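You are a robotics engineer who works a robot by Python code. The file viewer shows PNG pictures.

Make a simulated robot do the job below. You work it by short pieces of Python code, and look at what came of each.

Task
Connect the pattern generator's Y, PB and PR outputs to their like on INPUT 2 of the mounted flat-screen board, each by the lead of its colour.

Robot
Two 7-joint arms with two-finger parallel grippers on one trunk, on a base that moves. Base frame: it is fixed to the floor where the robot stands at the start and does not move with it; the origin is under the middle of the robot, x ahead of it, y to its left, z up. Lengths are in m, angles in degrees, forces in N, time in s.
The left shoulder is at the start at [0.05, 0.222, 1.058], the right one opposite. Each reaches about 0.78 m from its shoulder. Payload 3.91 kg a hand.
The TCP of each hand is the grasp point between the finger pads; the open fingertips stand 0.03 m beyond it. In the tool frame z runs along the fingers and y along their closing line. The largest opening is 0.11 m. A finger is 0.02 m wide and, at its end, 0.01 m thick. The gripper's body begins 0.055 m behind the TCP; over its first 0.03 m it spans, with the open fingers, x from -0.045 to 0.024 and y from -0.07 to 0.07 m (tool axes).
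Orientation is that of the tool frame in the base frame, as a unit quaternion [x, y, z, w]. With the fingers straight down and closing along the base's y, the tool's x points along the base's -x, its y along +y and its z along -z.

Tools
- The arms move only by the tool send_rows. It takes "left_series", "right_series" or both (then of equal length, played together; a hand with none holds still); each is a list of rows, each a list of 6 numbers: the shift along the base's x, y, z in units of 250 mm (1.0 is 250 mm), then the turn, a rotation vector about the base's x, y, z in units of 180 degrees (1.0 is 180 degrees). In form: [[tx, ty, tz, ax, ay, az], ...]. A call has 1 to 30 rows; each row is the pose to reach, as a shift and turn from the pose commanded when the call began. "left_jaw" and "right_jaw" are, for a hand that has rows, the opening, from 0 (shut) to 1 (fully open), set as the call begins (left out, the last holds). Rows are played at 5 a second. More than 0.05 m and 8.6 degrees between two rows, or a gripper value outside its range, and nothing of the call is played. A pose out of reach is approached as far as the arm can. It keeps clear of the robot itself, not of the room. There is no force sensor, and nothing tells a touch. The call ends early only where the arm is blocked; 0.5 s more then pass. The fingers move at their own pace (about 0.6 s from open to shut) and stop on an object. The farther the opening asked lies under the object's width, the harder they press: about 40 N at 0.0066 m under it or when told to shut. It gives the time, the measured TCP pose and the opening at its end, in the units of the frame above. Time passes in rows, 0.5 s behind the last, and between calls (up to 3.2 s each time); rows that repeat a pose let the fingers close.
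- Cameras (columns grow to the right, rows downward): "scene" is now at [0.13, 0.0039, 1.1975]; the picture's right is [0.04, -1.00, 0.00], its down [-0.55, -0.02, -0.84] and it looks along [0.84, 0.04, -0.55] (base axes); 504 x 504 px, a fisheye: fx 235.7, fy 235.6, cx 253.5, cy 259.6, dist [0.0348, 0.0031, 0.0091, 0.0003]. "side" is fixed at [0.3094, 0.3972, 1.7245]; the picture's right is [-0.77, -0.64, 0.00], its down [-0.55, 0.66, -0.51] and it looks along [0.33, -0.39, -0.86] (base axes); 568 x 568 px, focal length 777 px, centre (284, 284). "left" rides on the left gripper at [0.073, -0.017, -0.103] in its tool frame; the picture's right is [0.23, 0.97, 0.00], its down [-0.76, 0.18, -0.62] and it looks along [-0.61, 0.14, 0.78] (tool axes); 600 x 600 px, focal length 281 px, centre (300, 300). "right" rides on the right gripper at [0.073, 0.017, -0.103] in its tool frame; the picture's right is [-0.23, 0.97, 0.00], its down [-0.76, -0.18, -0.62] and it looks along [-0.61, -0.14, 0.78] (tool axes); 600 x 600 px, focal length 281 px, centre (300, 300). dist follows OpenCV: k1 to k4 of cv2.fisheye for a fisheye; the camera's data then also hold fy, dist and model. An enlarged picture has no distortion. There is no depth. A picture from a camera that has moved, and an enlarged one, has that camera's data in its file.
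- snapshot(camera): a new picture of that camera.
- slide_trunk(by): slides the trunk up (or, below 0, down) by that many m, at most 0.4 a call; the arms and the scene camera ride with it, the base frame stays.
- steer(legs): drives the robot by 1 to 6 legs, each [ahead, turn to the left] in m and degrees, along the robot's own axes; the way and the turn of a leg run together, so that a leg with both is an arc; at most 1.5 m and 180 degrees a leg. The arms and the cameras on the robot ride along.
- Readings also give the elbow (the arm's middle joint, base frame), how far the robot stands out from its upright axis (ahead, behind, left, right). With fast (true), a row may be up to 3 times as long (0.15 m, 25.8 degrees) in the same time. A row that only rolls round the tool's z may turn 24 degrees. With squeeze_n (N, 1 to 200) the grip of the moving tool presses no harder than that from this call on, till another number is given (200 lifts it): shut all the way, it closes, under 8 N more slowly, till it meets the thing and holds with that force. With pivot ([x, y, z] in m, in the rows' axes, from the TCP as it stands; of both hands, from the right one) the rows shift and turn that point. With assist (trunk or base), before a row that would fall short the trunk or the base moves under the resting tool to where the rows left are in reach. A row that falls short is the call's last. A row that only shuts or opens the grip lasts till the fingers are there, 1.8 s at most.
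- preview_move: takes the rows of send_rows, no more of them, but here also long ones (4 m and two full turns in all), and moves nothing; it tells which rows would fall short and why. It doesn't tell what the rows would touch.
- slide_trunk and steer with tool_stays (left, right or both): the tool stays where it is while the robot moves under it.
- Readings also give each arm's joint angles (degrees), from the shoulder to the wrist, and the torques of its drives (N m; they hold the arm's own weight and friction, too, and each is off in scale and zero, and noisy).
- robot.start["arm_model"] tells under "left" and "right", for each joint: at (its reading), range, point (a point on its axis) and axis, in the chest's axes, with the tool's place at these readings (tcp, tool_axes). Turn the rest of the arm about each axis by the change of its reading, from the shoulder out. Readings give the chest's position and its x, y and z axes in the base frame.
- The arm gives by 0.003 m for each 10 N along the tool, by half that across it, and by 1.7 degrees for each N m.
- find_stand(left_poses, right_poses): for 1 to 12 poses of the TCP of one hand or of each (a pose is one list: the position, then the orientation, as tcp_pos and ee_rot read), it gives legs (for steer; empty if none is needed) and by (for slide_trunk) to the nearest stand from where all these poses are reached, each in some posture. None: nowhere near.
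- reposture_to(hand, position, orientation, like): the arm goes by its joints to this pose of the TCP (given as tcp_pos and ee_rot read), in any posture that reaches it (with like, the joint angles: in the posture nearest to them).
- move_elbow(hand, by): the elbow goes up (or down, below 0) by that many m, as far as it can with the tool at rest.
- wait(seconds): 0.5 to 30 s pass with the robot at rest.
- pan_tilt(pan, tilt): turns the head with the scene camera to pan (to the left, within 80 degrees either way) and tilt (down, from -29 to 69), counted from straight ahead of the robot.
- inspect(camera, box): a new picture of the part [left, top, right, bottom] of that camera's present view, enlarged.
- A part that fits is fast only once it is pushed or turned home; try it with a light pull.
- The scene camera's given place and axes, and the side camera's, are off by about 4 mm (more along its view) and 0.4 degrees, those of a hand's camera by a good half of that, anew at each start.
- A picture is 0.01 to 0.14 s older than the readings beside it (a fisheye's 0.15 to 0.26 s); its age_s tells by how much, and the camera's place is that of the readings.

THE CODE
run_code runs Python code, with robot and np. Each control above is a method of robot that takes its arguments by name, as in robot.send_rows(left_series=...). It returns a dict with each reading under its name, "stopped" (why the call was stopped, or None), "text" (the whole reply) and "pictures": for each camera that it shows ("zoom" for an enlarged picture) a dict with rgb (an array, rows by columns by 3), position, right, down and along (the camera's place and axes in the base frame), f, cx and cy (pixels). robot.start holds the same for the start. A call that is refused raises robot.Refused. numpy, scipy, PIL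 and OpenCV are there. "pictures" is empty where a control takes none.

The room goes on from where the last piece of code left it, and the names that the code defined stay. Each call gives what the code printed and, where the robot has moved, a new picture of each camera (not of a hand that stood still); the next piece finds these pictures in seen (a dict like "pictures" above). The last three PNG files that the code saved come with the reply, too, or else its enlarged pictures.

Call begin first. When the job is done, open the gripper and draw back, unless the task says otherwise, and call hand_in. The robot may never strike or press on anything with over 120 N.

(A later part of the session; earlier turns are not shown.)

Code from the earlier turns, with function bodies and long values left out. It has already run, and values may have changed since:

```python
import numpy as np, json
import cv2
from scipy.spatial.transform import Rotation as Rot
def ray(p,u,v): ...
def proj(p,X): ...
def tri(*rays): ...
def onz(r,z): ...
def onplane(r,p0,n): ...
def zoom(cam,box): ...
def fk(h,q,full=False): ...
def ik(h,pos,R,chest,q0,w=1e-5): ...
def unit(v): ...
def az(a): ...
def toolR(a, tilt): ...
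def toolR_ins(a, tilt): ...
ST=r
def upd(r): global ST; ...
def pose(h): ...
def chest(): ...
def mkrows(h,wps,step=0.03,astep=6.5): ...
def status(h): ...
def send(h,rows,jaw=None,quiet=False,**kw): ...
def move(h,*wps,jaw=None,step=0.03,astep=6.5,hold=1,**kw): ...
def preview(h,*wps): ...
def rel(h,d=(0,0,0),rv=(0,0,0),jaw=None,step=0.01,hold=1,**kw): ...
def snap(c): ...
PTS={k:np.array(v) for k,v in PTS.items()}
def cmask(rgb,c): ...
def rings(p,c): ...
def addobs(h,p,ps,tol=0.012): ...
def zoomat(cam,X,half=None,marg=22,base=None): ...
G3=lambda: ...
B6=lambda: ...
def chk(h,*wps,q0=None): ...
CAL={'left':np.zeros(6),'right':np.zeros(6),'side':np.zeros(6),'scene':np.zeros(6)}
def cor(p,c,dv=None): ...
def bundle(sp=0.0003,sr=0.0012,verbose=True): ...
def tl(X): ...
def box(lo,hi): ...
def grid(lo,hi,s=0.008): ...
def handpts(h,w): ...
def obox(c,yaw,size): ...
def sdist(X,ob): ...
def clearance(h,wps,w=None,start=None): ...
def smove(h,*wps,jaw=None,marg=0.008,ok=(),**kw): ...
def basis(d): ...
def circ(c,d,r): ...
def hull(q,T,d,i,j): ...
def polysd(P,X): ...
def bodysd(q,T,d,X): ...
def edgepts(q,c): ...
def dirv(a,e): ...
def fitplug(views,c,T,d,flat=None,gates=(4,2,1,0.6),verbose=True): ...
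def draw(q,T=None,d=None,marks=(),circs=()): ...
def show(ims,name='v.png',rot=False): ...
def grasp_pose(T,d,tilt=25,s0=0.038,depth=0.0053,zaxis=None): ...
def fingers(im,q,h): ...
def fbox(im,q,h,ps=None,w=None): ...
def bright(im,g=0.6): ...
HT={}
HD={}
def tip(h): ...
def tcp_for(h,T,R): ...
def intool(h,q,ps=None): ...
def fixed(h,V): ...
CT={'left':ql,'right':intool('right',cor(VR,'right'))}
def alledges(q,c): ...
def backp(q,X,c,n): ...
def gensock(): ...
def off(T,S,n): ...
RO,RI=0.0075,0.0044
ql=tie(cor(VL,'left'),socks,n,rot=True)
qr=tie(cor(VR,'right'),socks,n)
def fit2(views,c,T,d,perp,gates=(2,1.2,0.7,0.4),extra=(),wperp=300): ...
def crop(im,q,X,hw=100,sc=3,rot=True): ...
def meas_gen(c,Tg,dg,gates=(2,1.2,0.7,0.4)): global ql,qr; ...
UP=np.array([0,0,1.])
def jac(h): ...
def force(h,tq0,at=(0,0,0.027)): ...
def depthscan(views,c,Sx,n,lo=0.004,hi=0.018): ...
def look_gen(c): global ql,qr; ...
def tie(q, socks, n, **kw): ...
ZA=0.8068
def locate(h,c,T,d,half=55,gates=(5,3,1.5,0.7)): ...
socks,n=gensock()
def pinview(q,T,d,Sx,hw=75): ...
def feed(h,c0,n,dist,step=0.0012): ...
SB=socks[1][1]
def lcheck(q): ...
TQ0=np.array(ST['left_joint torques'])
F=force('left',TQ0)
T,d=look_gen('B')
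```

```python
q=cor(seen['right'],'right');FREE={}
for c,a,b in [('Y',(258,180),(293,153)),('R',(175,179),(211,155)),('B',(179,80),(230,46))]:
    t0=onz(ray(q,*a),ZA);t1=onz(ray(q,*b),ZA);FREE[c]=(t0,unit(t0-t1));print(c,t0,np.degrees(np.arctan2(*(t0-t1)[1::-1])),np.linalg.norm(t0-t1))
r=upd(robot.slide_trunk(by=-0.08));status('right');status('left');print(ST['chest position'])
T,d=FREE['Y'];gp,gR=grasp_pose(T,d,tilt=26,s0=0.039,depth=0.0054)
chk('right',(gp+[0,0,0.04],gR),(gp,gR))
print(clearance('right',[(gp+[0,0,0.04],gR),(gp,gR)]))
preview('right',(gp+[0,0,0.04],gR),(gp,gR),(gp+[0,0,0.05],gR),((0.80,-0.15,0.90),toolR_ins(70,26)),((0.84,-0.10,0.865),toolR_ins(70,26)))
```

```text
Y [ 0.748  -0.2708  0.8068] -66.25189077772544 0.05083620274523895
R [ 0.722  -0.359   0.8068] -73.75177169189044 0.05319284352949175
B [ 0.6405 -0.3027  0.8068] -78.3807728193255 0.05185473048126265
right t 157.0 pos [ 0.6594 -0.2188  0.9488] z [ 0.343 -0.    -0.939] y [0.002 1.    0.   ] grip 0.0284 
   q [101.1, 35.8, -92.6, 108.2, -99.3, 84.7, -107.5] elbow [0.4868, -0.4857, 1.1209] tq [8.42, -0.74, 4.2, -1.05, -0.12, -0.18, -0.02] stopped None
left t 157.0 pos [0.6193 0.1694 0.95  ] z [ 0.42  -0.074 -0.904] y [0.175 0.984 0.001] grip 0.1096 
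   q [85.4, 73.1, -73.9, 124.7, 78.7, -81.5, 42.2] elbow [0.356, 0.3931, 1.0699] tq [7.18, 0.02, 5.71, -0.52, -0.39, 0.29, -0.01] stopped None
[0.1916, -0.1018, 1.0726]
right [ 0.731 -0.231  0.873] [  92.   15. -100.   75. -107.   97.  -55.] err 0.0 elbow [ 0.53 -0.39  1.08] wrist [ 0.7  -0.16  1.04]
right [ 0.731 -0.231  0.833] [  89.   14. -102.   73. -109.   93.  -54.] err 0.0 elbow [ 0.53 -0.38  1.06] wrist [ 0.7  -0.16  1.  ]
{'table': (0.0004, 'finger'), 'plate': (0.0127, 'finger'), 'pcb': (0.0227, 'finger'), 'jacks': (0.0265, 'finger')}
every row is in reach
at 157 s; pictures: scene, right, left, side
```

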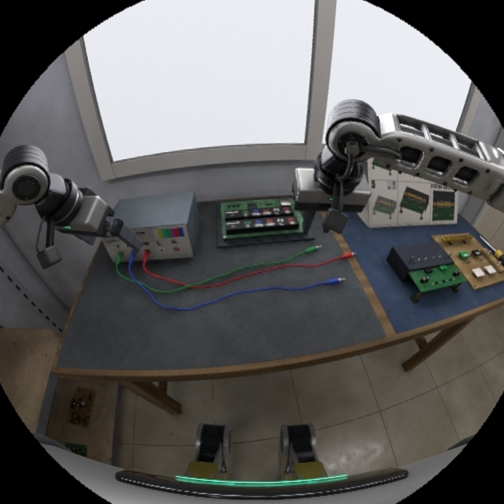

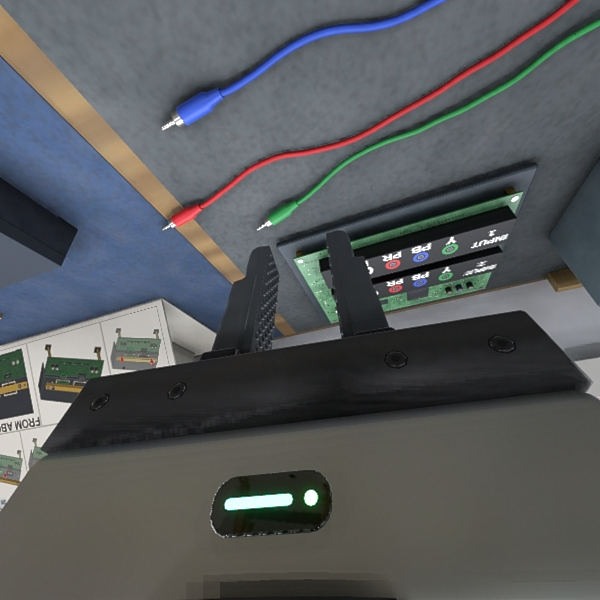

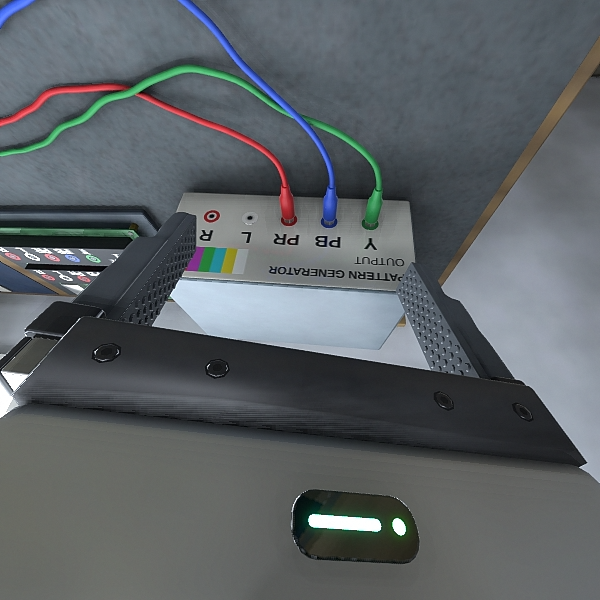

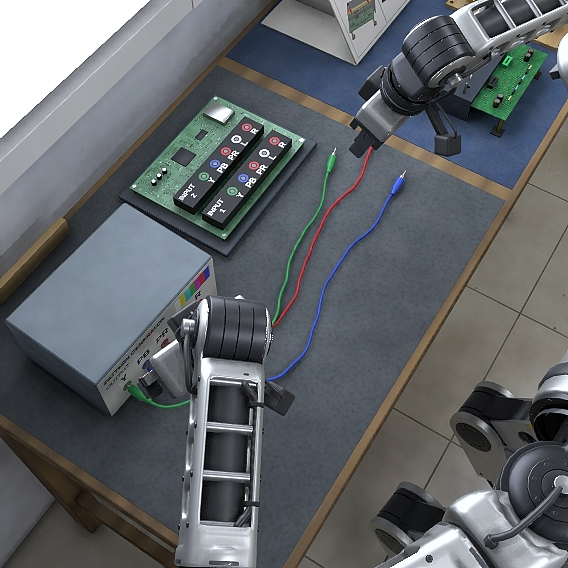

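```python
smove('right',(gp+[0,0,0.07],gR),(gp+[0,0,0.02],gR),hold=2)
wl=((0.57,-0.05,0.92),toolR(-45,52))
preview('left',wl)
smove('left',wl,hold=1)
ZA=0.8065
T,d,im=locate('right','Y',T,d,gates=(6,3,1.5,0.7))
V3=zoomat('left',T-d*0.03+UP*0.01,half=50)
show([im,bright(V3['rgb'])[::-1,::-1]],'a.png')
```

```text
clear {'table': (0.0204, 'finger'), 'plate': (0.0206, 'finger'), 'pcb': (0.0238, 'finger'), 'jacks': (0.0292, 'finger')}
right t 160.1 pos [ 0.7302 -0.2306  0.8514] z [ 0.176 -0.406 -0.897] y [ 0.917  0.399 -0.001] grip 0.0284 
   q [90.9, 14.7, -101.2, 74.2, -107.6, 95.1, -54.3] elbow [0.5323, -0.3873, 1.0729] tq [10.13, -0.83, 3.77, -1.17, -0.12, 0.11, -0.08] stopped None
every row is in reach
clear {}
left t 162.2 pos [ 0.5691 -0.0502  0.9178] z [ 0.555 -0.558 -0.617] y [ 0.709  0.705 -0.   ] grip 0.1096 
   q [73.2, 52.6, -80.6, 141.6, 41.6, -59.2, 52.7] elbow [0.4369, 0.3436, 1.0111] tq [8.48, 0.97, 5.75, 0.82, -0.46, 0.5, 0.01] stopped None
tip [ 0.7517 -0.275   0.8035] dir [ 0.4085 -0.9127  0.0003] az -65.9 n [182] med 0.04
on table plane [ 0.7506 -0.2715  0.8065]
at 162 s; pictures: scene, right, left, side, a.png
```

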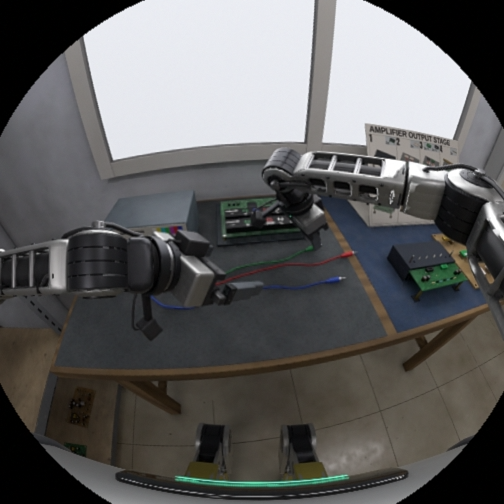

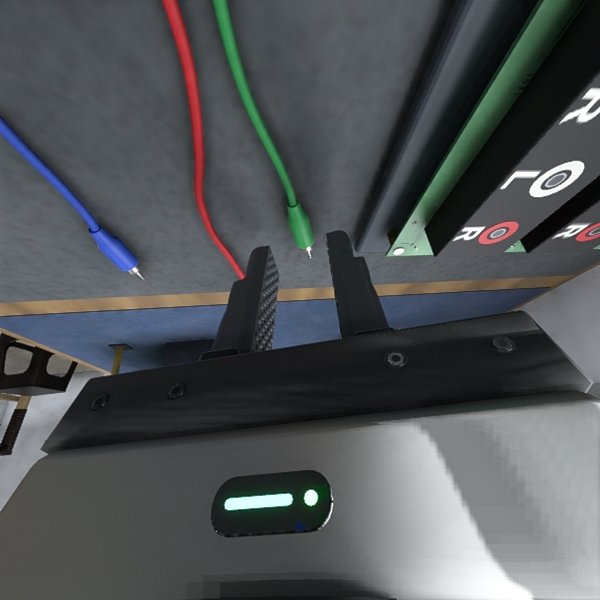

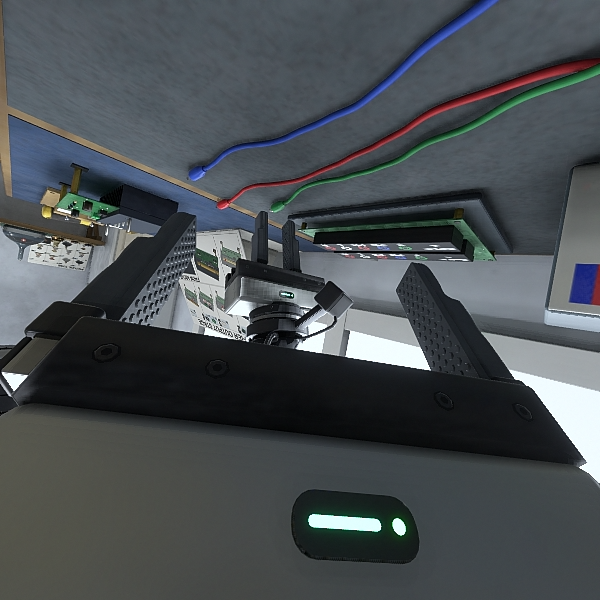

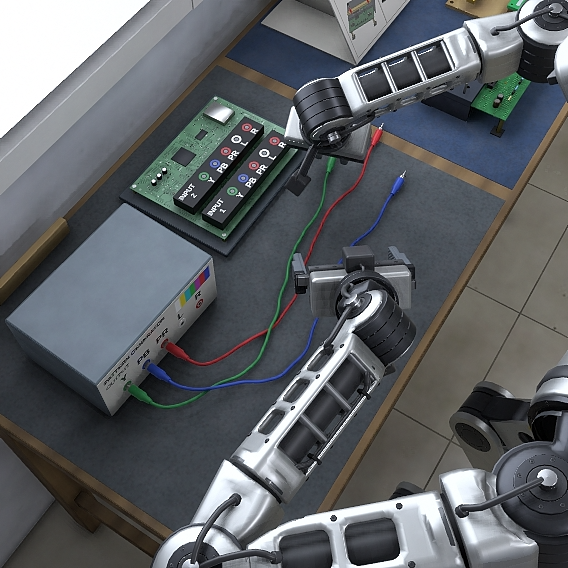

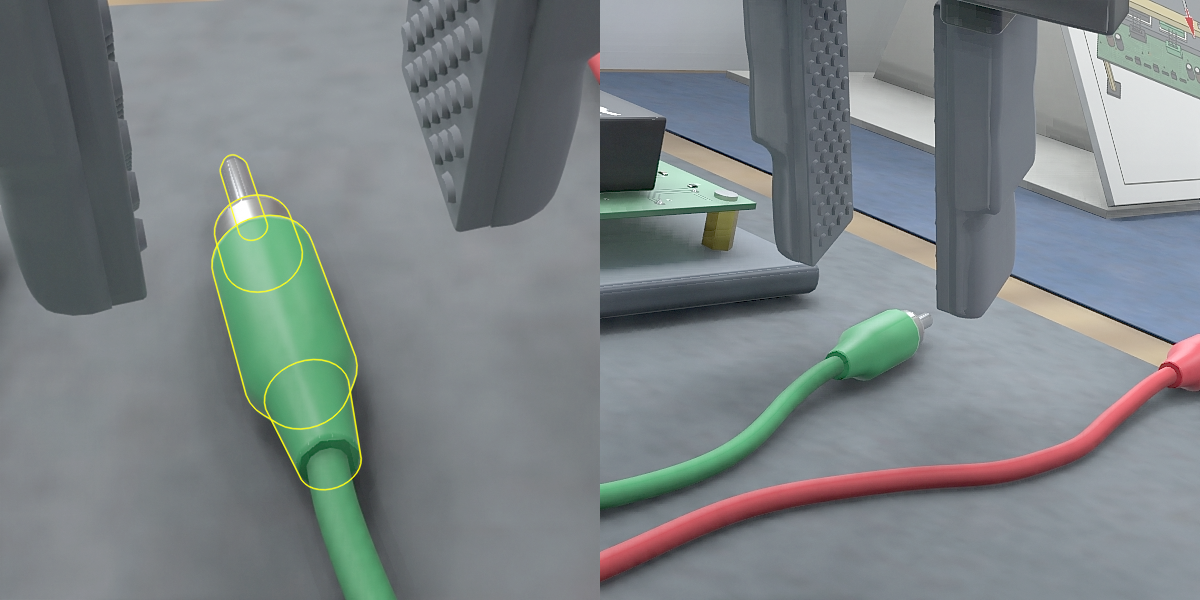

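```python
def align(q,Xs,uvs):
    sh=np.mean([(lambda o,dd:(X-o)-dd*((X-o)@dd))(*ray(q,*uv)) for X,uv in zip(Xs,uvs)],0)
    r=dict(q);r['position']=q['position']+sh;print('align',(sh*1000).round(2));return r
p,R=pose('right');w=ST['right_grip_width']/2+0.0007
Xc=[p+R@[0.0093,s*w,0.0293] for s in(1,-1)]
qa=align(cor(V3,'left'),Xc,[(600-211,600-264),(600-338,600-312)])
qb=cor(zoomat('right',T-d*0.027,half=55),'right')
T2,d2=fitplug([qa,qb],'Y',T+d*0.0015-UP*0.0013,d,flat=0,gates=(2.5,1.5,0.8,0.4))
ZA=float(np.clip(T2[2],0.804,0.8065));T,d=T2,unit([d2[0],d2[1],0])
gp,gR=grasp_pose(T,d,tilt=26,s0=0.0385,depth=0.0054)
print(gp-p)
rel('right',gp-p+UP*0.004,step=0.006,hold=1)
p,R=pose('right')
rel('right',gp-p,step=0.003,hold=2)
p,R=pose('right');print('corner',p+R@[0.01,0,0.03])
V3=zoomat('left',T-d*0.03+UP*0.01,half=50);V1=zoomat('right',T-d*0.027,half=55)
show([bright(V)[::-1,::-1] for V in (V3['rgb'],draw(cor(V1,'right'),T,d))],'a.png')
```

```text
align [-0.8  -1.31  1.14]
tip [ 0.7512 -0.2734  0.8052] dir [ 0.4068 -0.9135 -0.0014] az -66.0 n [178, 170] med 0.098
[ 0.0035 -0.004  -0.0204]
right t 163.3 pos [ 0.7344 -0.2339  0.8337] z [ 0.178 -0.407 -0.896] y [ 0.916  0.401 -0.   ] grip 0.0284 
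   q [89.9, 14.6, -101.9, 72.9, -108.2, 93.6, -54.9] elbow [0.5296, -0.3824, 1.0598] tq [10.23, 0.29, 3.79, -0.56, -0.14, 0.15, -0.07] stopped None
right t 164.0 pos [ 0.7345 -0.2352  0.8328] z [ 0.178 -0.407 -0.896] y [ 0.916  0.401 -0.   ] grip 0.0284 
   q [89.7, 14.6, -102.0, 72.9, -108.4, 93.4, -54.9] elbow [0.5324, -0.384, 1.0617] tq [10.48, -0.86, 3.66, -0.67, -0.06, 0.23, -0.06] stopped None
corner [ 0.7362 -0.2392  0.8015]
at 164 s; pictures: scene, right, side, a.png
```

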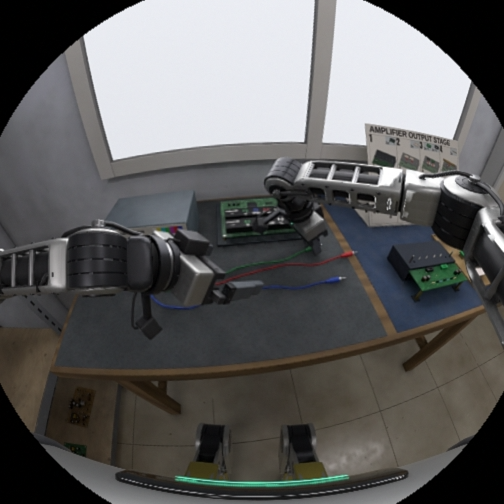

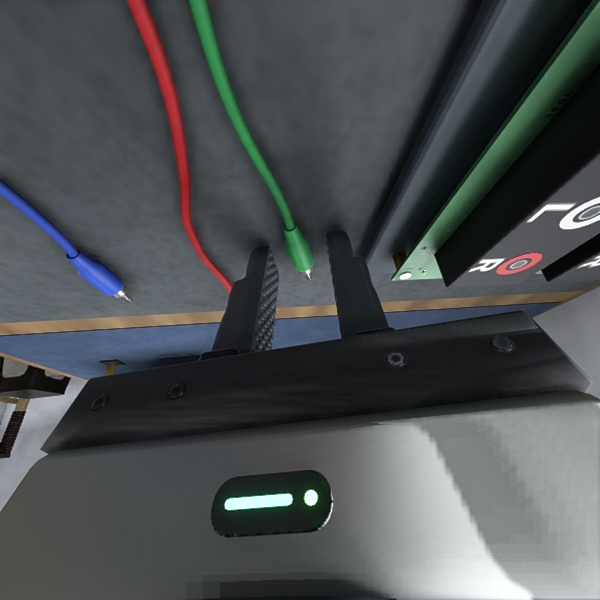

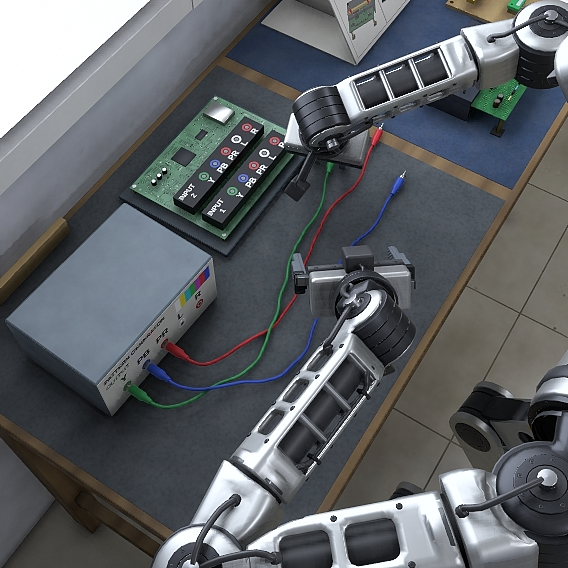

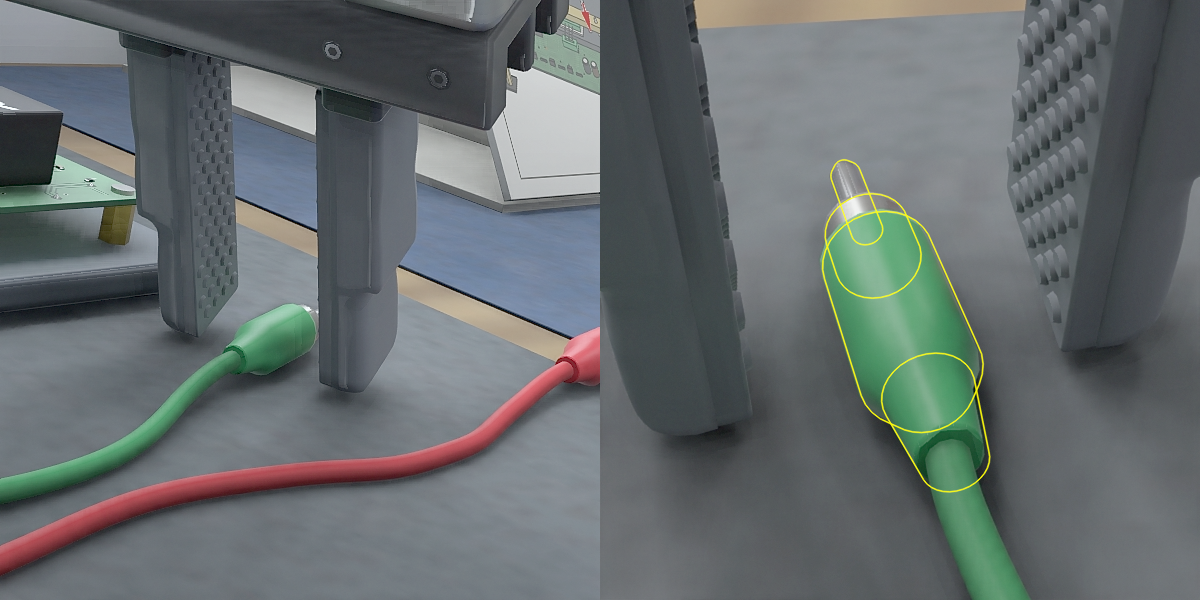

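```python
TQR=np.array(ST['right_joint torques'])
rel('right',-d*0.001-UP*0.0013,hold=1)
p,R=pose('right');print('corner',p+R@[0.01,0,0.03],force('right',TQR))
rel('right',jaw=0.0,hold=6,squeeze_n=40)
p,R=pose('right')
HT['right']=R.T@(T-p);HT['right'][1]=0;HD['right']=R.T@d;HD['right'][1]=0;HD['right']=unit(HD['right']);print(HT,HD)
V4=zoomat('left',T-d*0.03+UP*0.01,half=50);V1=zoomat('right',T-d*0.027,half=55)
show([bright(V)[::-1,::-1] for V in (V4['rgb'],draw(cor(V1,'right'),*tip('right')))],'a.png')
smove('right',(p+[0,0.004,0.04],R),step=0.01,ok=('table',))
smove('left',((0.57,-0.02,1.0),toolR(-15,45)))
```

```text
right t 164.5 pos [ 0.7337 -0.2347  0.8319] z [ 0.178 -0.407 -0.896] y [ 0.916  0.401 -0.   ] grip 0.0284 
   q [89.6, 14.7, -102.1, 73.2, -108.4, 93.4, -54.6] elbow [0.5296, -0.3864, 1.0601] tq [10.18, -0.06, 3.68, -1.33, -0.11, 0.13, -0.01] stopped None
corner [ 0.7354 -0.2387  0.8006] [ 0.9 -0.5 -1.1]
right t 166.5 pos [ 0.7337 -0.2348  0.8318] z [ 0.178 -0.407 -0.896] y [ 0.916  0.401 -0.   ] grip 0.0094 
   q [89.6, 14.7, -102.1, 73.2, -108.5, 93.4, -54.6] elbow [0.5296, -0.3864, 1.0601] tq [10.45, -0.07, 3.78, -0.66, -0.11, 0.21, -0.05] stopped None
{'left': array([-0.0291,  0.    ,  0.0341]), 'right': array([-0.0262,  0.    ,  0.0426])} {'left': array([-0.9647,  0.    ,  0.2634]), 'right': array([-0.8958,  0.    ,  0.4444])}
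clear {'table': (0.0075, 'finger'), 'plate': (0.0202, 'finger'), 'pcb': (0.0291, 'finger'), 'jacks': (0.0345, 'finger')}
right t 167.9 pos [ 0.7334 -0.2294  0.8706] z [ 0.178 -0.407 -0.896] y [ 0.916  0.401 -0.   ] grip 0.0094 
   q [93.4, 14.6, -100.1, 73.9, -105.9, 97.0, -55.7] elbow [0.529, -0.3871, 1.0808] tq [10.59, -0.33, 3.81, -1.43, -0.05, 0.28, -0.04] stopped None
clear {}
left t 169.5 pos [ 0.5697 -0.0182  0.9999] z [ 0.681 -0.185 -0.709] y [ 0.26   0.965 -0.002] grip 0.1096 
   q [88.4, 39.7, -69.9, 141.4, 58.9, -98.1, 80.2] elbow [0.4875, 0.2936, 1.0663] tq [8.8, 0.33, 5.44, -1.16, -0.71, 0.18, -0.01] stopped None
at 169 s; pictures: scene, right, left, side, a.png
```

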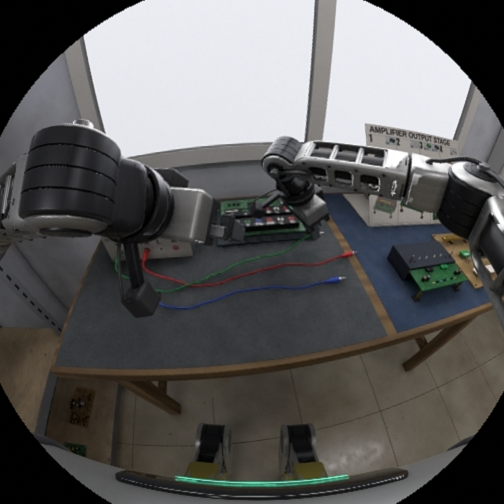

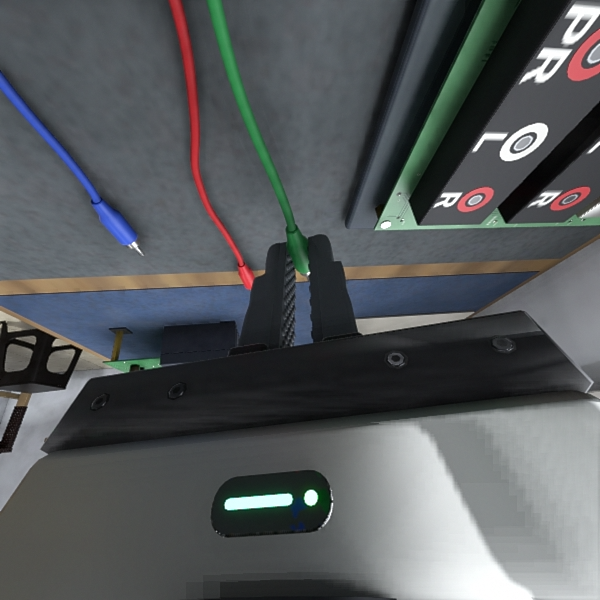

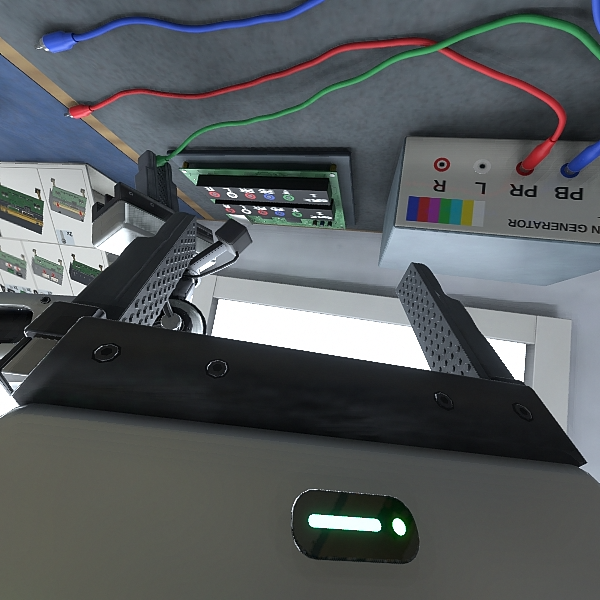

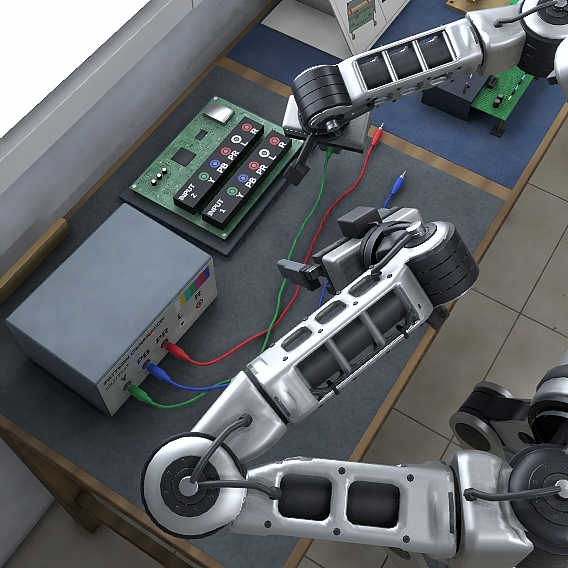

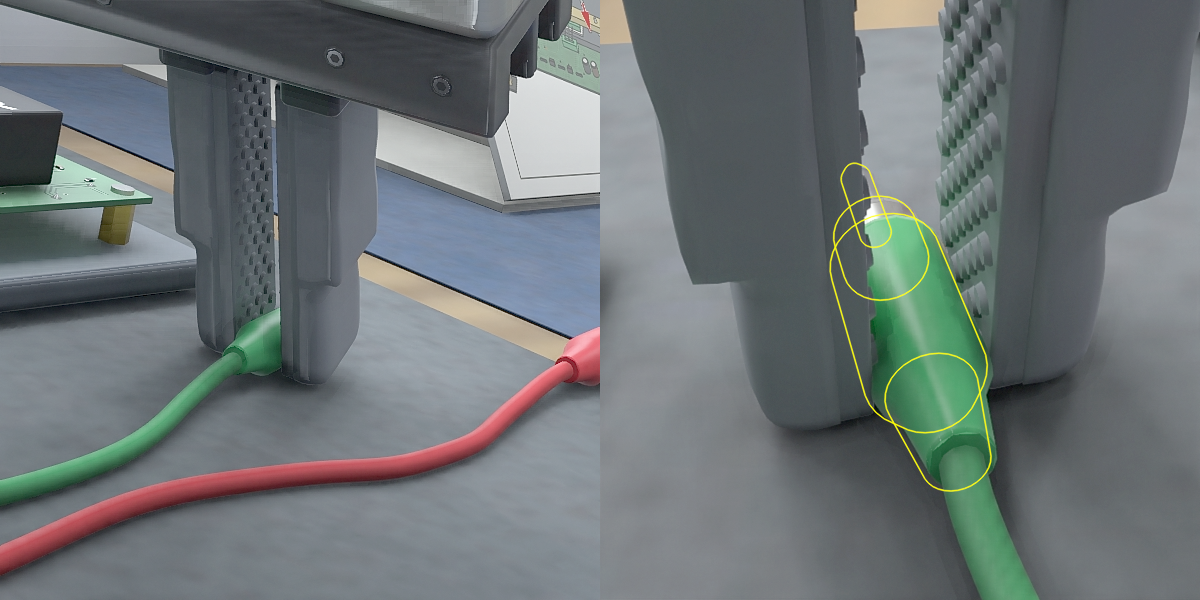

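```python
def slerp(R0,R1,s): return Rot.from_rotvec(Rot.from_matrix(R1@R0.T).as_rotvec()*s).as_matrix()@R0
def upright(a):
    R=toolR_ins(a,26);dd=R@HD['right'];ax=np.cross(dd,-UP)
    return Rot.from_rotvec(ax/np.linalg.norm(ax)*np.arcsin(np.linalg.norm(ax))).as_matrix()@R
p,R=pose('right');R1=upright(68);T0,d0=tip('right')
G0=T0-d0*0.03;G1=np.array([0.80,-0.125,0.90])
wps=[]
for s in (0.33,0.66,1.0):
    Rs=slerp(R,R1,s);G=G0+(G1-G0)*s+UP*0.012*np.sin(np.pi*s)
    wps.append(tcp_for('right',G+Rs@HD['right']*0.03,Rs))
preview('right',*wps)
smove('right',*wps,step=0.012,astep=4.5,hold=1)
print(tip('right'))
```

```text
every row is in reach
clear {'plate': (0.0381, 'finger'), 'pcb': (0.0365, 'finger'), 'jacks': (0.0292, 'finger')}
right t 174.6 pos [ 0.7916 -0.1518  0.9136] z [ 0.332  0.836 -0.437] y [ 0.929 -0.37  -0.   ] grip 0.0094 
   q [65.5, 30.0, -61.0, 73.5, -73.3, 46.8, -47.1] elbow [0.4841, -0.4618, 0.9648] tq [10.01, 0.19, 4.18, 3.52, 0.56, -0.6, -0.01] stopped None
(array([ 0.8015, -0.1268,  0.8714]), array([ 0.0024,  0.0073, -1.    ]))
at 175 s; pictures: scene, right, side
```

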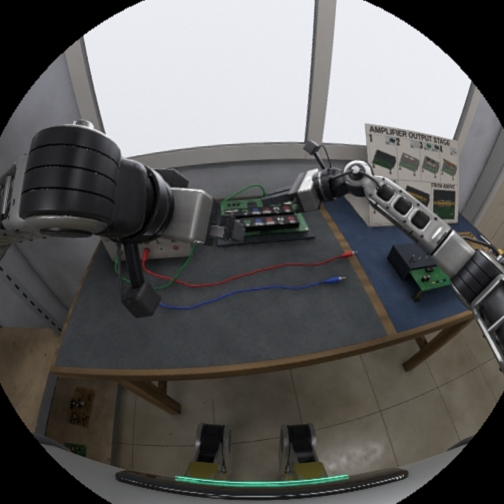

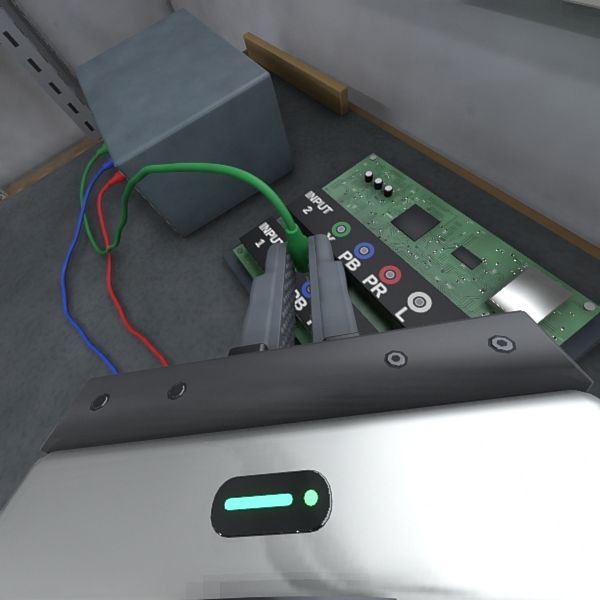

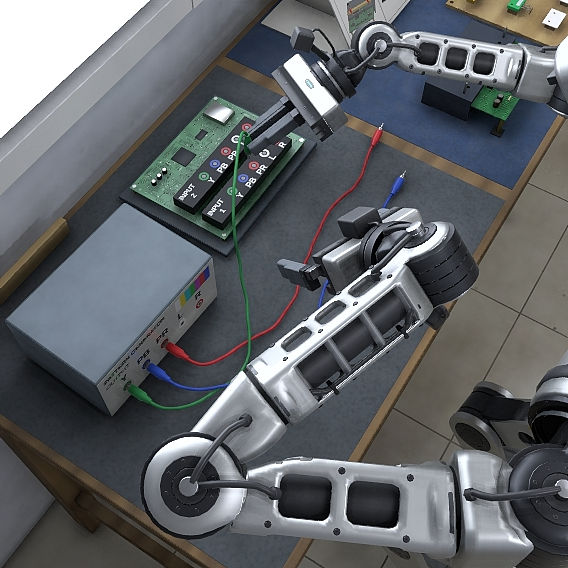

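```python
BRD=dict(O=PTS['bB'].copy(),psi=7.1)
def brdsock():
    t=az(BRD['psi']+90);f=az(BRD['psi'])
    return [(c,BRD['O']+k*0.028*t-f*o) for o in(0,0.0502) for c,k in(('Y',1),('B',0),('R',-1),('R',-3))]
BS=brdsock()
def offb(T,S):
    e=(T-S)*1000;return dict(x=round(float(e[0]),2),y=round(float(e[1]),2),depth=round(float(-e[2]),2))
def views_brd(c,dg=-UP,Tg=None):
    global ql,qr
    Sx=[s for cc,s in BS if cc==c][0];Tg=Sx if Tg is None else Tg
    VL=zoomat('left',Sx+UP*0.012,half=50)
    VR=zoomat('right',[Tg-dg*0.056]+[BS[i][1] for i in(0,1,2,4,5)],marg=18)
    ql=tie(cor(VL,'left'),BS,UP,rot=True,verbose=False);qr=tie(cor(VR,'right'),BS,UP,rot=True,verbose=False)
    print('tie shifts',((ql['position']-cor(VL,'left')['position'])*1000).round(1),((qr['position']-cor(VR,'right')['position'])*1000).round(1))
    yy=np.stack([qr['right'],qr['down'],qr['along']],1)@np.stack([CT['right'][k] for k in('right','down','along')],1).T@[0,1,0]
    return Sx,yy
def meas_brd(c,Tg,dg,gates=(2,1.2,0.7,0.4)):
    Sx,yy=views_brd(c,dg,Tg)
    T,d=fit2([qr,ql],c,Tg,dg,yy,gates);print(offb(T,Sx),'dir',d)
    cs=[(s,UP,RO) for _,s in BS]
    show([bright(draw(qr,T,d,circs=cs),0.8),bright(draw(ql,T,d,circs=cs),0.8)[::-1,::-1]],'a.png')
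    r_=pinview(ql,T,d,Sx,hw=60)
    show([r_['rgb'][::-1,::-1],draw(r_,T,d,[Sx])[::-1,::-1],crop(draw(qr,T,d,circs=cs),qr,T-d*0.025,hw=150,sc=2,rot=False)],'b.png')
    return T,d
SbY=BS[0][1]
smove('right',tcp_for('right',SbY+UP*0.025,R1),tcp_for('right',SbY+UP*0.012,R1),step=0.01,hold=2)
smove('left',((0.665,-0.095,0.975),toolR(3,43)),hold=2)
T,d=tip('right')
T,d=meas_brd('Y',T,d,gates=(3,2,1.2,0.7,0.4))
```

```text
clear {'jacks': (0.0312, 'finger')}
right t 176.9 pos [ 0.8375 -0.1046  0.8956] z [ 0.34   0.827 -0.448] y [ 0.926 -0.378  0.003] grip 0.0094 
   q [68.6, 15.0, -60.8, 51.8, -72.4, 48.1, -56.2] elbow [0.5138, -0.3873, 0.9675] tq [11.31, -0.73, 3.64, 3.87, 0.58, -0.45, 0.01] stopped None
clear {}
left t 178.6 pos [ 0.6666 -0.0968  0.976 ] z [ 0.683  0.036 -0.729] y [-0.052  0.999  0.001] grip 0.1096 
   q [89.2, 16.3, -80.1, 109.5, 48.5, -101.8, 88.7] elbow [0.5362, 0.179, 1.0665] tq [12.23, 0.23, 5.97, 0.03, -0.56, 0.08, 0.06] stopped None
tie shifts [ 2.9 -1.4 -0.7] [-0.1  0.7  0.1]
fit az 65.36 el -85.52 n [129, 74] med 0.164
{'x': 0.58, 'y': 3.73, 'depth': -11.76} dir [ 0.0326  0.071  -0.9969]
at 179 s; pictures: scene, right, left, side, a.png, b.png
```

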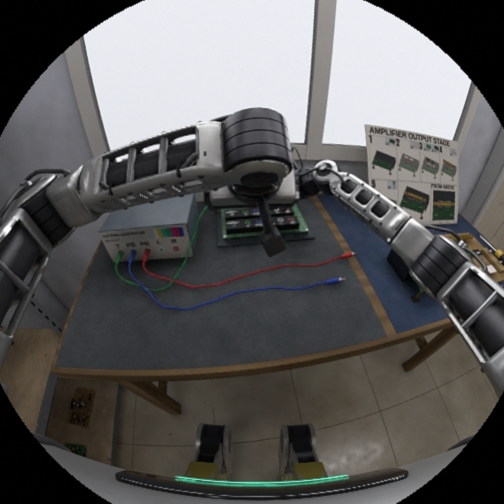

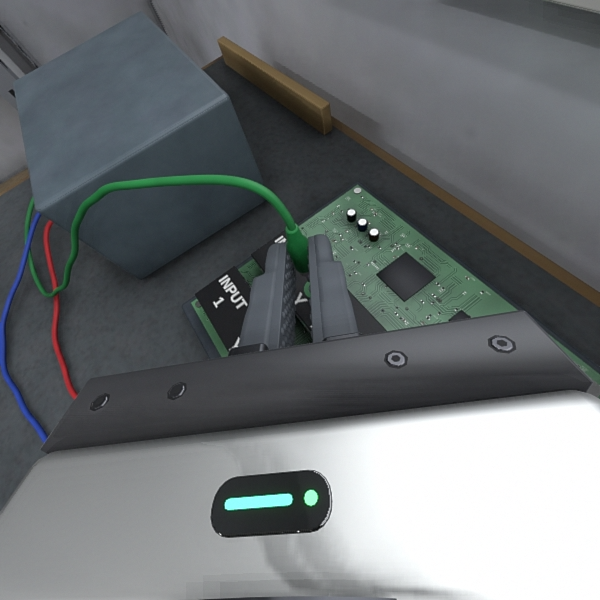

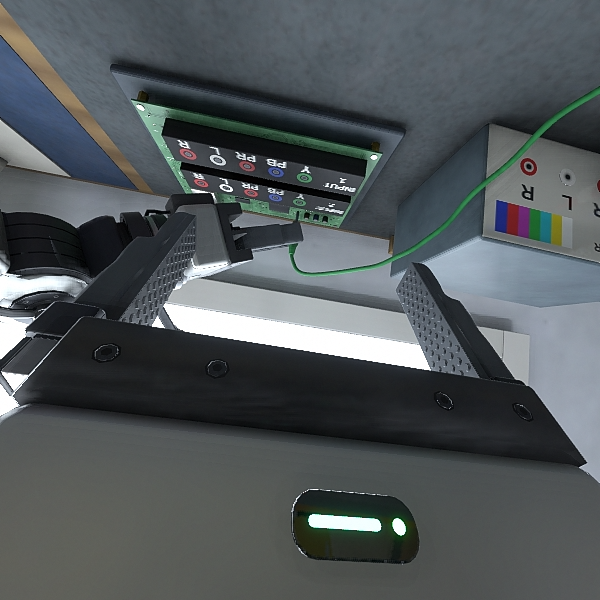

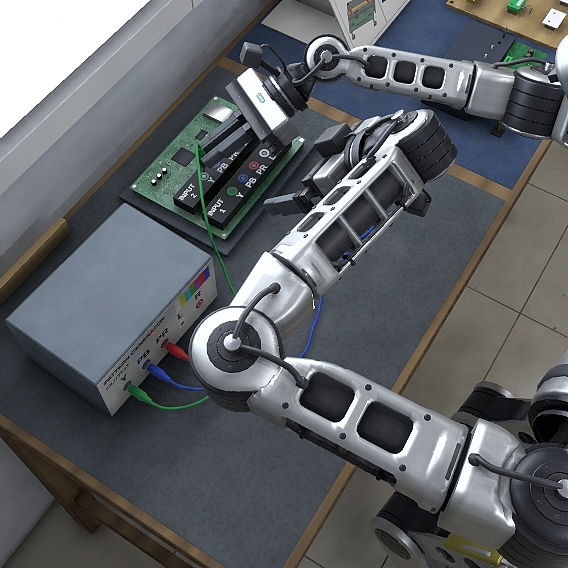

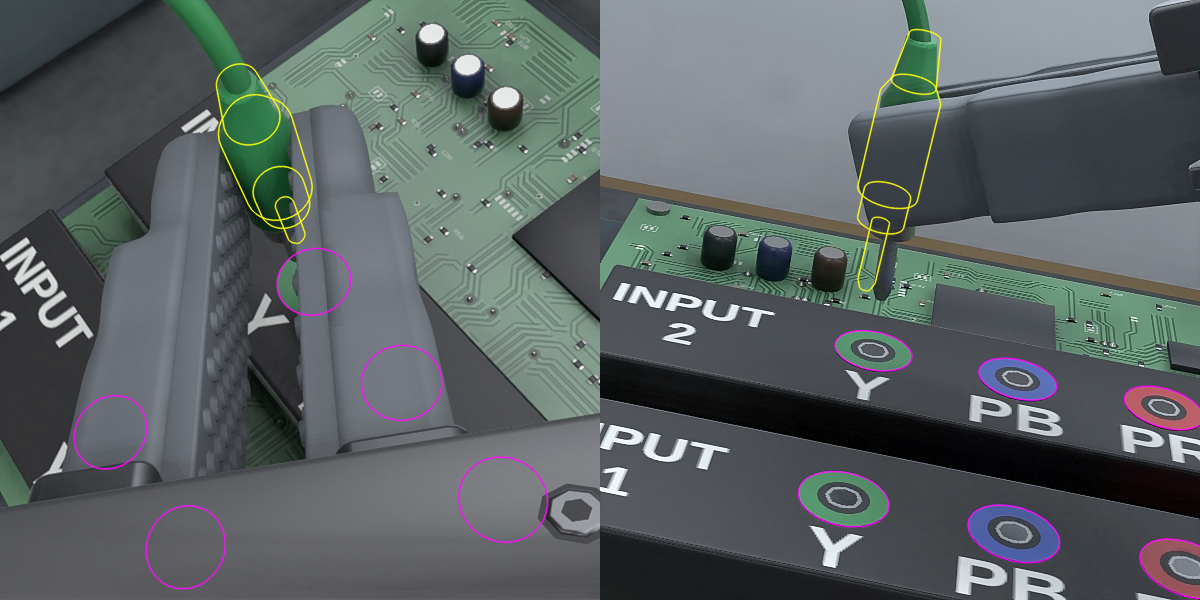

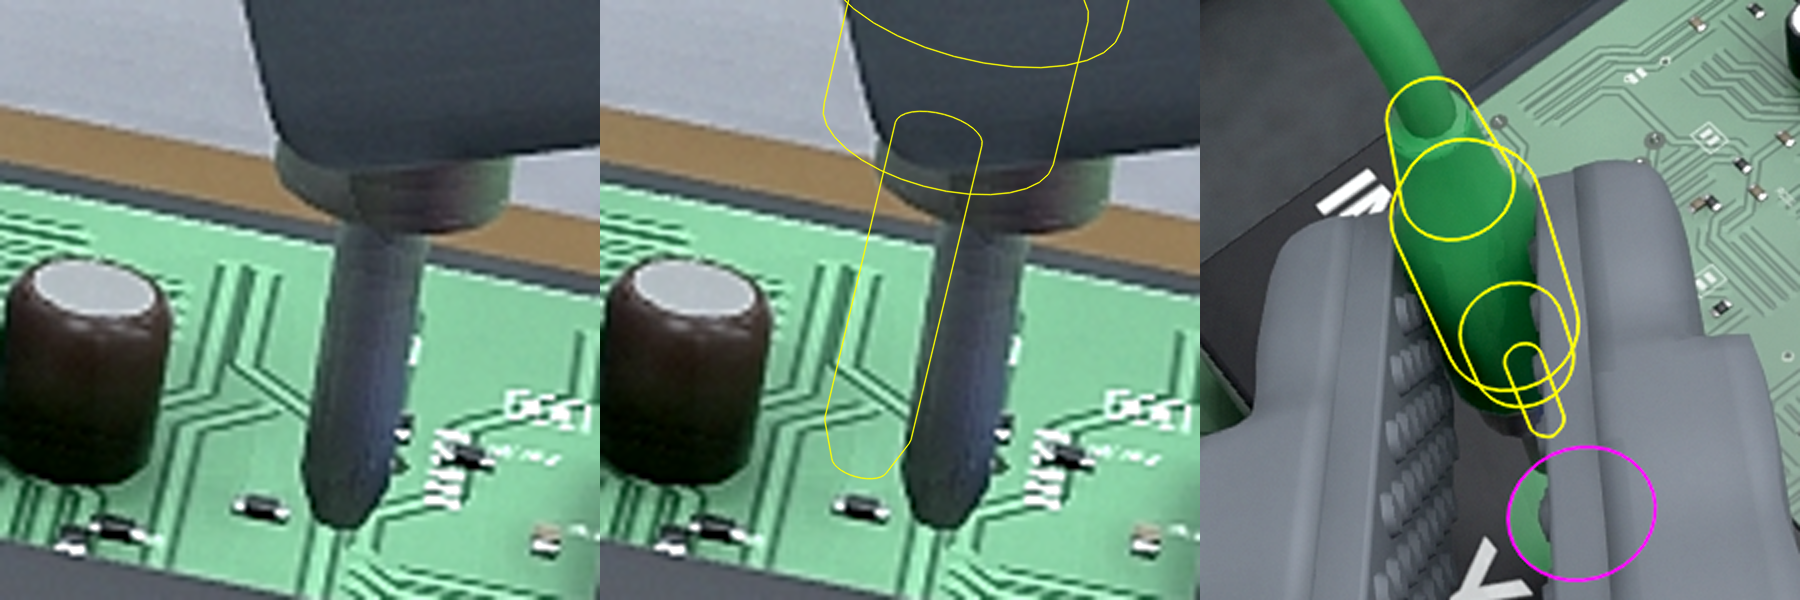

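```python
def edgepts(q,c):
    a=cv2.GaussianBlur(q['rgb'],(3,3),0).astype(float)+1;R_,G_,B_=a[...,0],a[...,1],a[...,2]
    s={'R':(R_-np.maximum(G_,B_))/R_,'B':(B_-np.maximum(R_,G_))/B_,'Y':(G_-np.maximum(R_,B_))/G_}[c]
    m=((s>{'R':0.27,'B':0.27,'Y':0.27}[c])&(a.max(2)>20)).astype(np.uint8);m=cv2.morphologyEx(m,cv2.MORPH_OPEN,np.ones((3,3),np.uint8))
    cs,_=cv2.findContours(m,cv2.RETR_EXTERNAL,cv2.CHAIN_APPROX_NONE)
    if not cs: return np.zeros((0,2))
    X=np.vstack([k[:,0] for k in cs]).astype(float)
    W=m.shape[0];return X[((X>1)&(X<W-2)).all(1)]+0.5
def pix_from_pinview(T,d,Sx,uv):
    r_=pinview(ql,T,d,Sx,hw=60);o,dd=ray(r_,600-uv[0],600-uv[1]);return proj(ql,o+dd*0.3)
def refit(c,T,d,uvtip,gates=(2,1.2,0.7,0.4)):
    Sx=[s for cc,s in BS if cc==c][0];u=pix_from_pinview(T,d,Sx,uvtip)
    yy=np.stack([qr['right'],qr['down'],qr['along']],1)@np.stack([CT['right'][k] for k in('right','down','along')],1).T@[0,1,0]
    T0=onplane(ray(ql,*u),qr['position']-yy*CT['right']['position'][1],yy);print('tip on the finger midplane',offb(T0,Sx))
    T,d=fit2([qr,ql],c,T0,-UP,yy,gates,extra=[(1,u)]);print(offb(T,Sx),'dir',d)
    cs=[(s,UP,RO) for _,s in BS]+[(Sx,UP,RI)]
    show([bright(draw(ql,T,d,circs=cs),0.8)[::-1,::-1],crop(draw(qr,T,d,circs=cs),qr,T-d*0.022,hw=150,sc=2,rot=False),draw(pinview(ql,T,d,Sx,hw=60),T,d,[Sx])[::-1,::-1]],'b.png')
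    return T,d
T,d=refit('Y',T,d,(344,518))
```

```text
tip on the finger midplane {'x': -1.51, 'y': -0.13, 'depth': -11.46}
fit az -3.02 el -88.65 n [179, 81] med 0.078
{'x': -0.12, 'y': 0.1, 'depth': -10.74} dir [ 0.0235 -0.0012 -0.9997]
at 179 s; pictures: b.png
```

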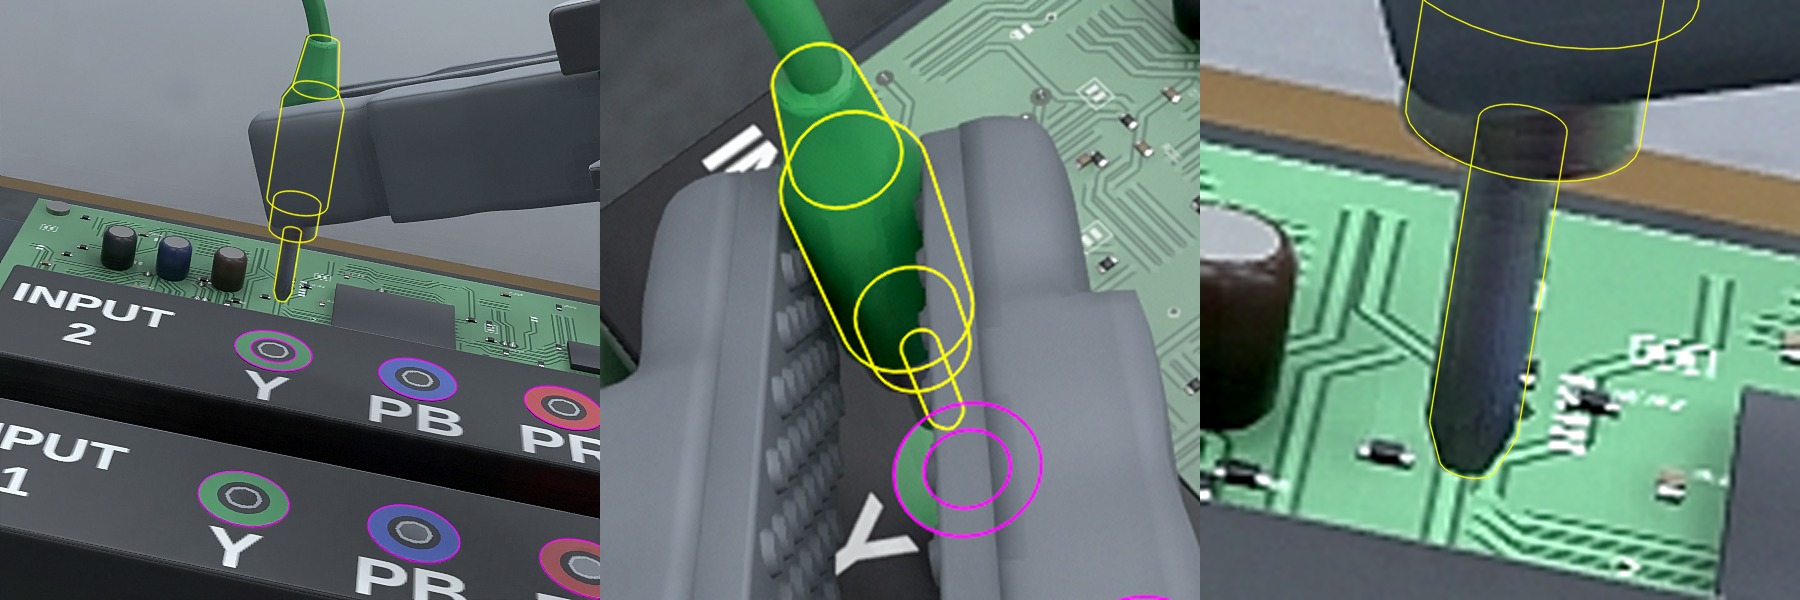

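```python
dl=SbY+UP*0.0022-T+[0.0003,0,0]
rel('right',dl,step=0.004,hold=2)
T,d=meas_brd('Y',T+dl,d,gates=(1.5,1,0.6,0.4))
```

```text
right t 179.7 pos [ 0.8381 -0.1056  0.8872] z [ 0.34   0.827 -0.448] y [ 0.926 -0.378  0.003] grip 0.0093 
   q [67.7, 14.6, -60.5, 50.7, -72.1, 47.9, -57.9] elbow [0.5107, -0.3865, 0.9667] tq [11.66, -0.69, 3.16, 4.41, 0.61, -0.48, 0.01] stopped None
tie shifts [ 2.9 -1.5 -0.7] [0.7 0.1 0.3]
fit az 65.12 el -87.54 n [195, 94] med 0.112
{'x': 0.59, 'y': 2.22, 'depth': -2.08} dir [ 0.0181  0.039  -0.9991]
at 180 s; pictures: scene, right, side, a.png, b.png
```

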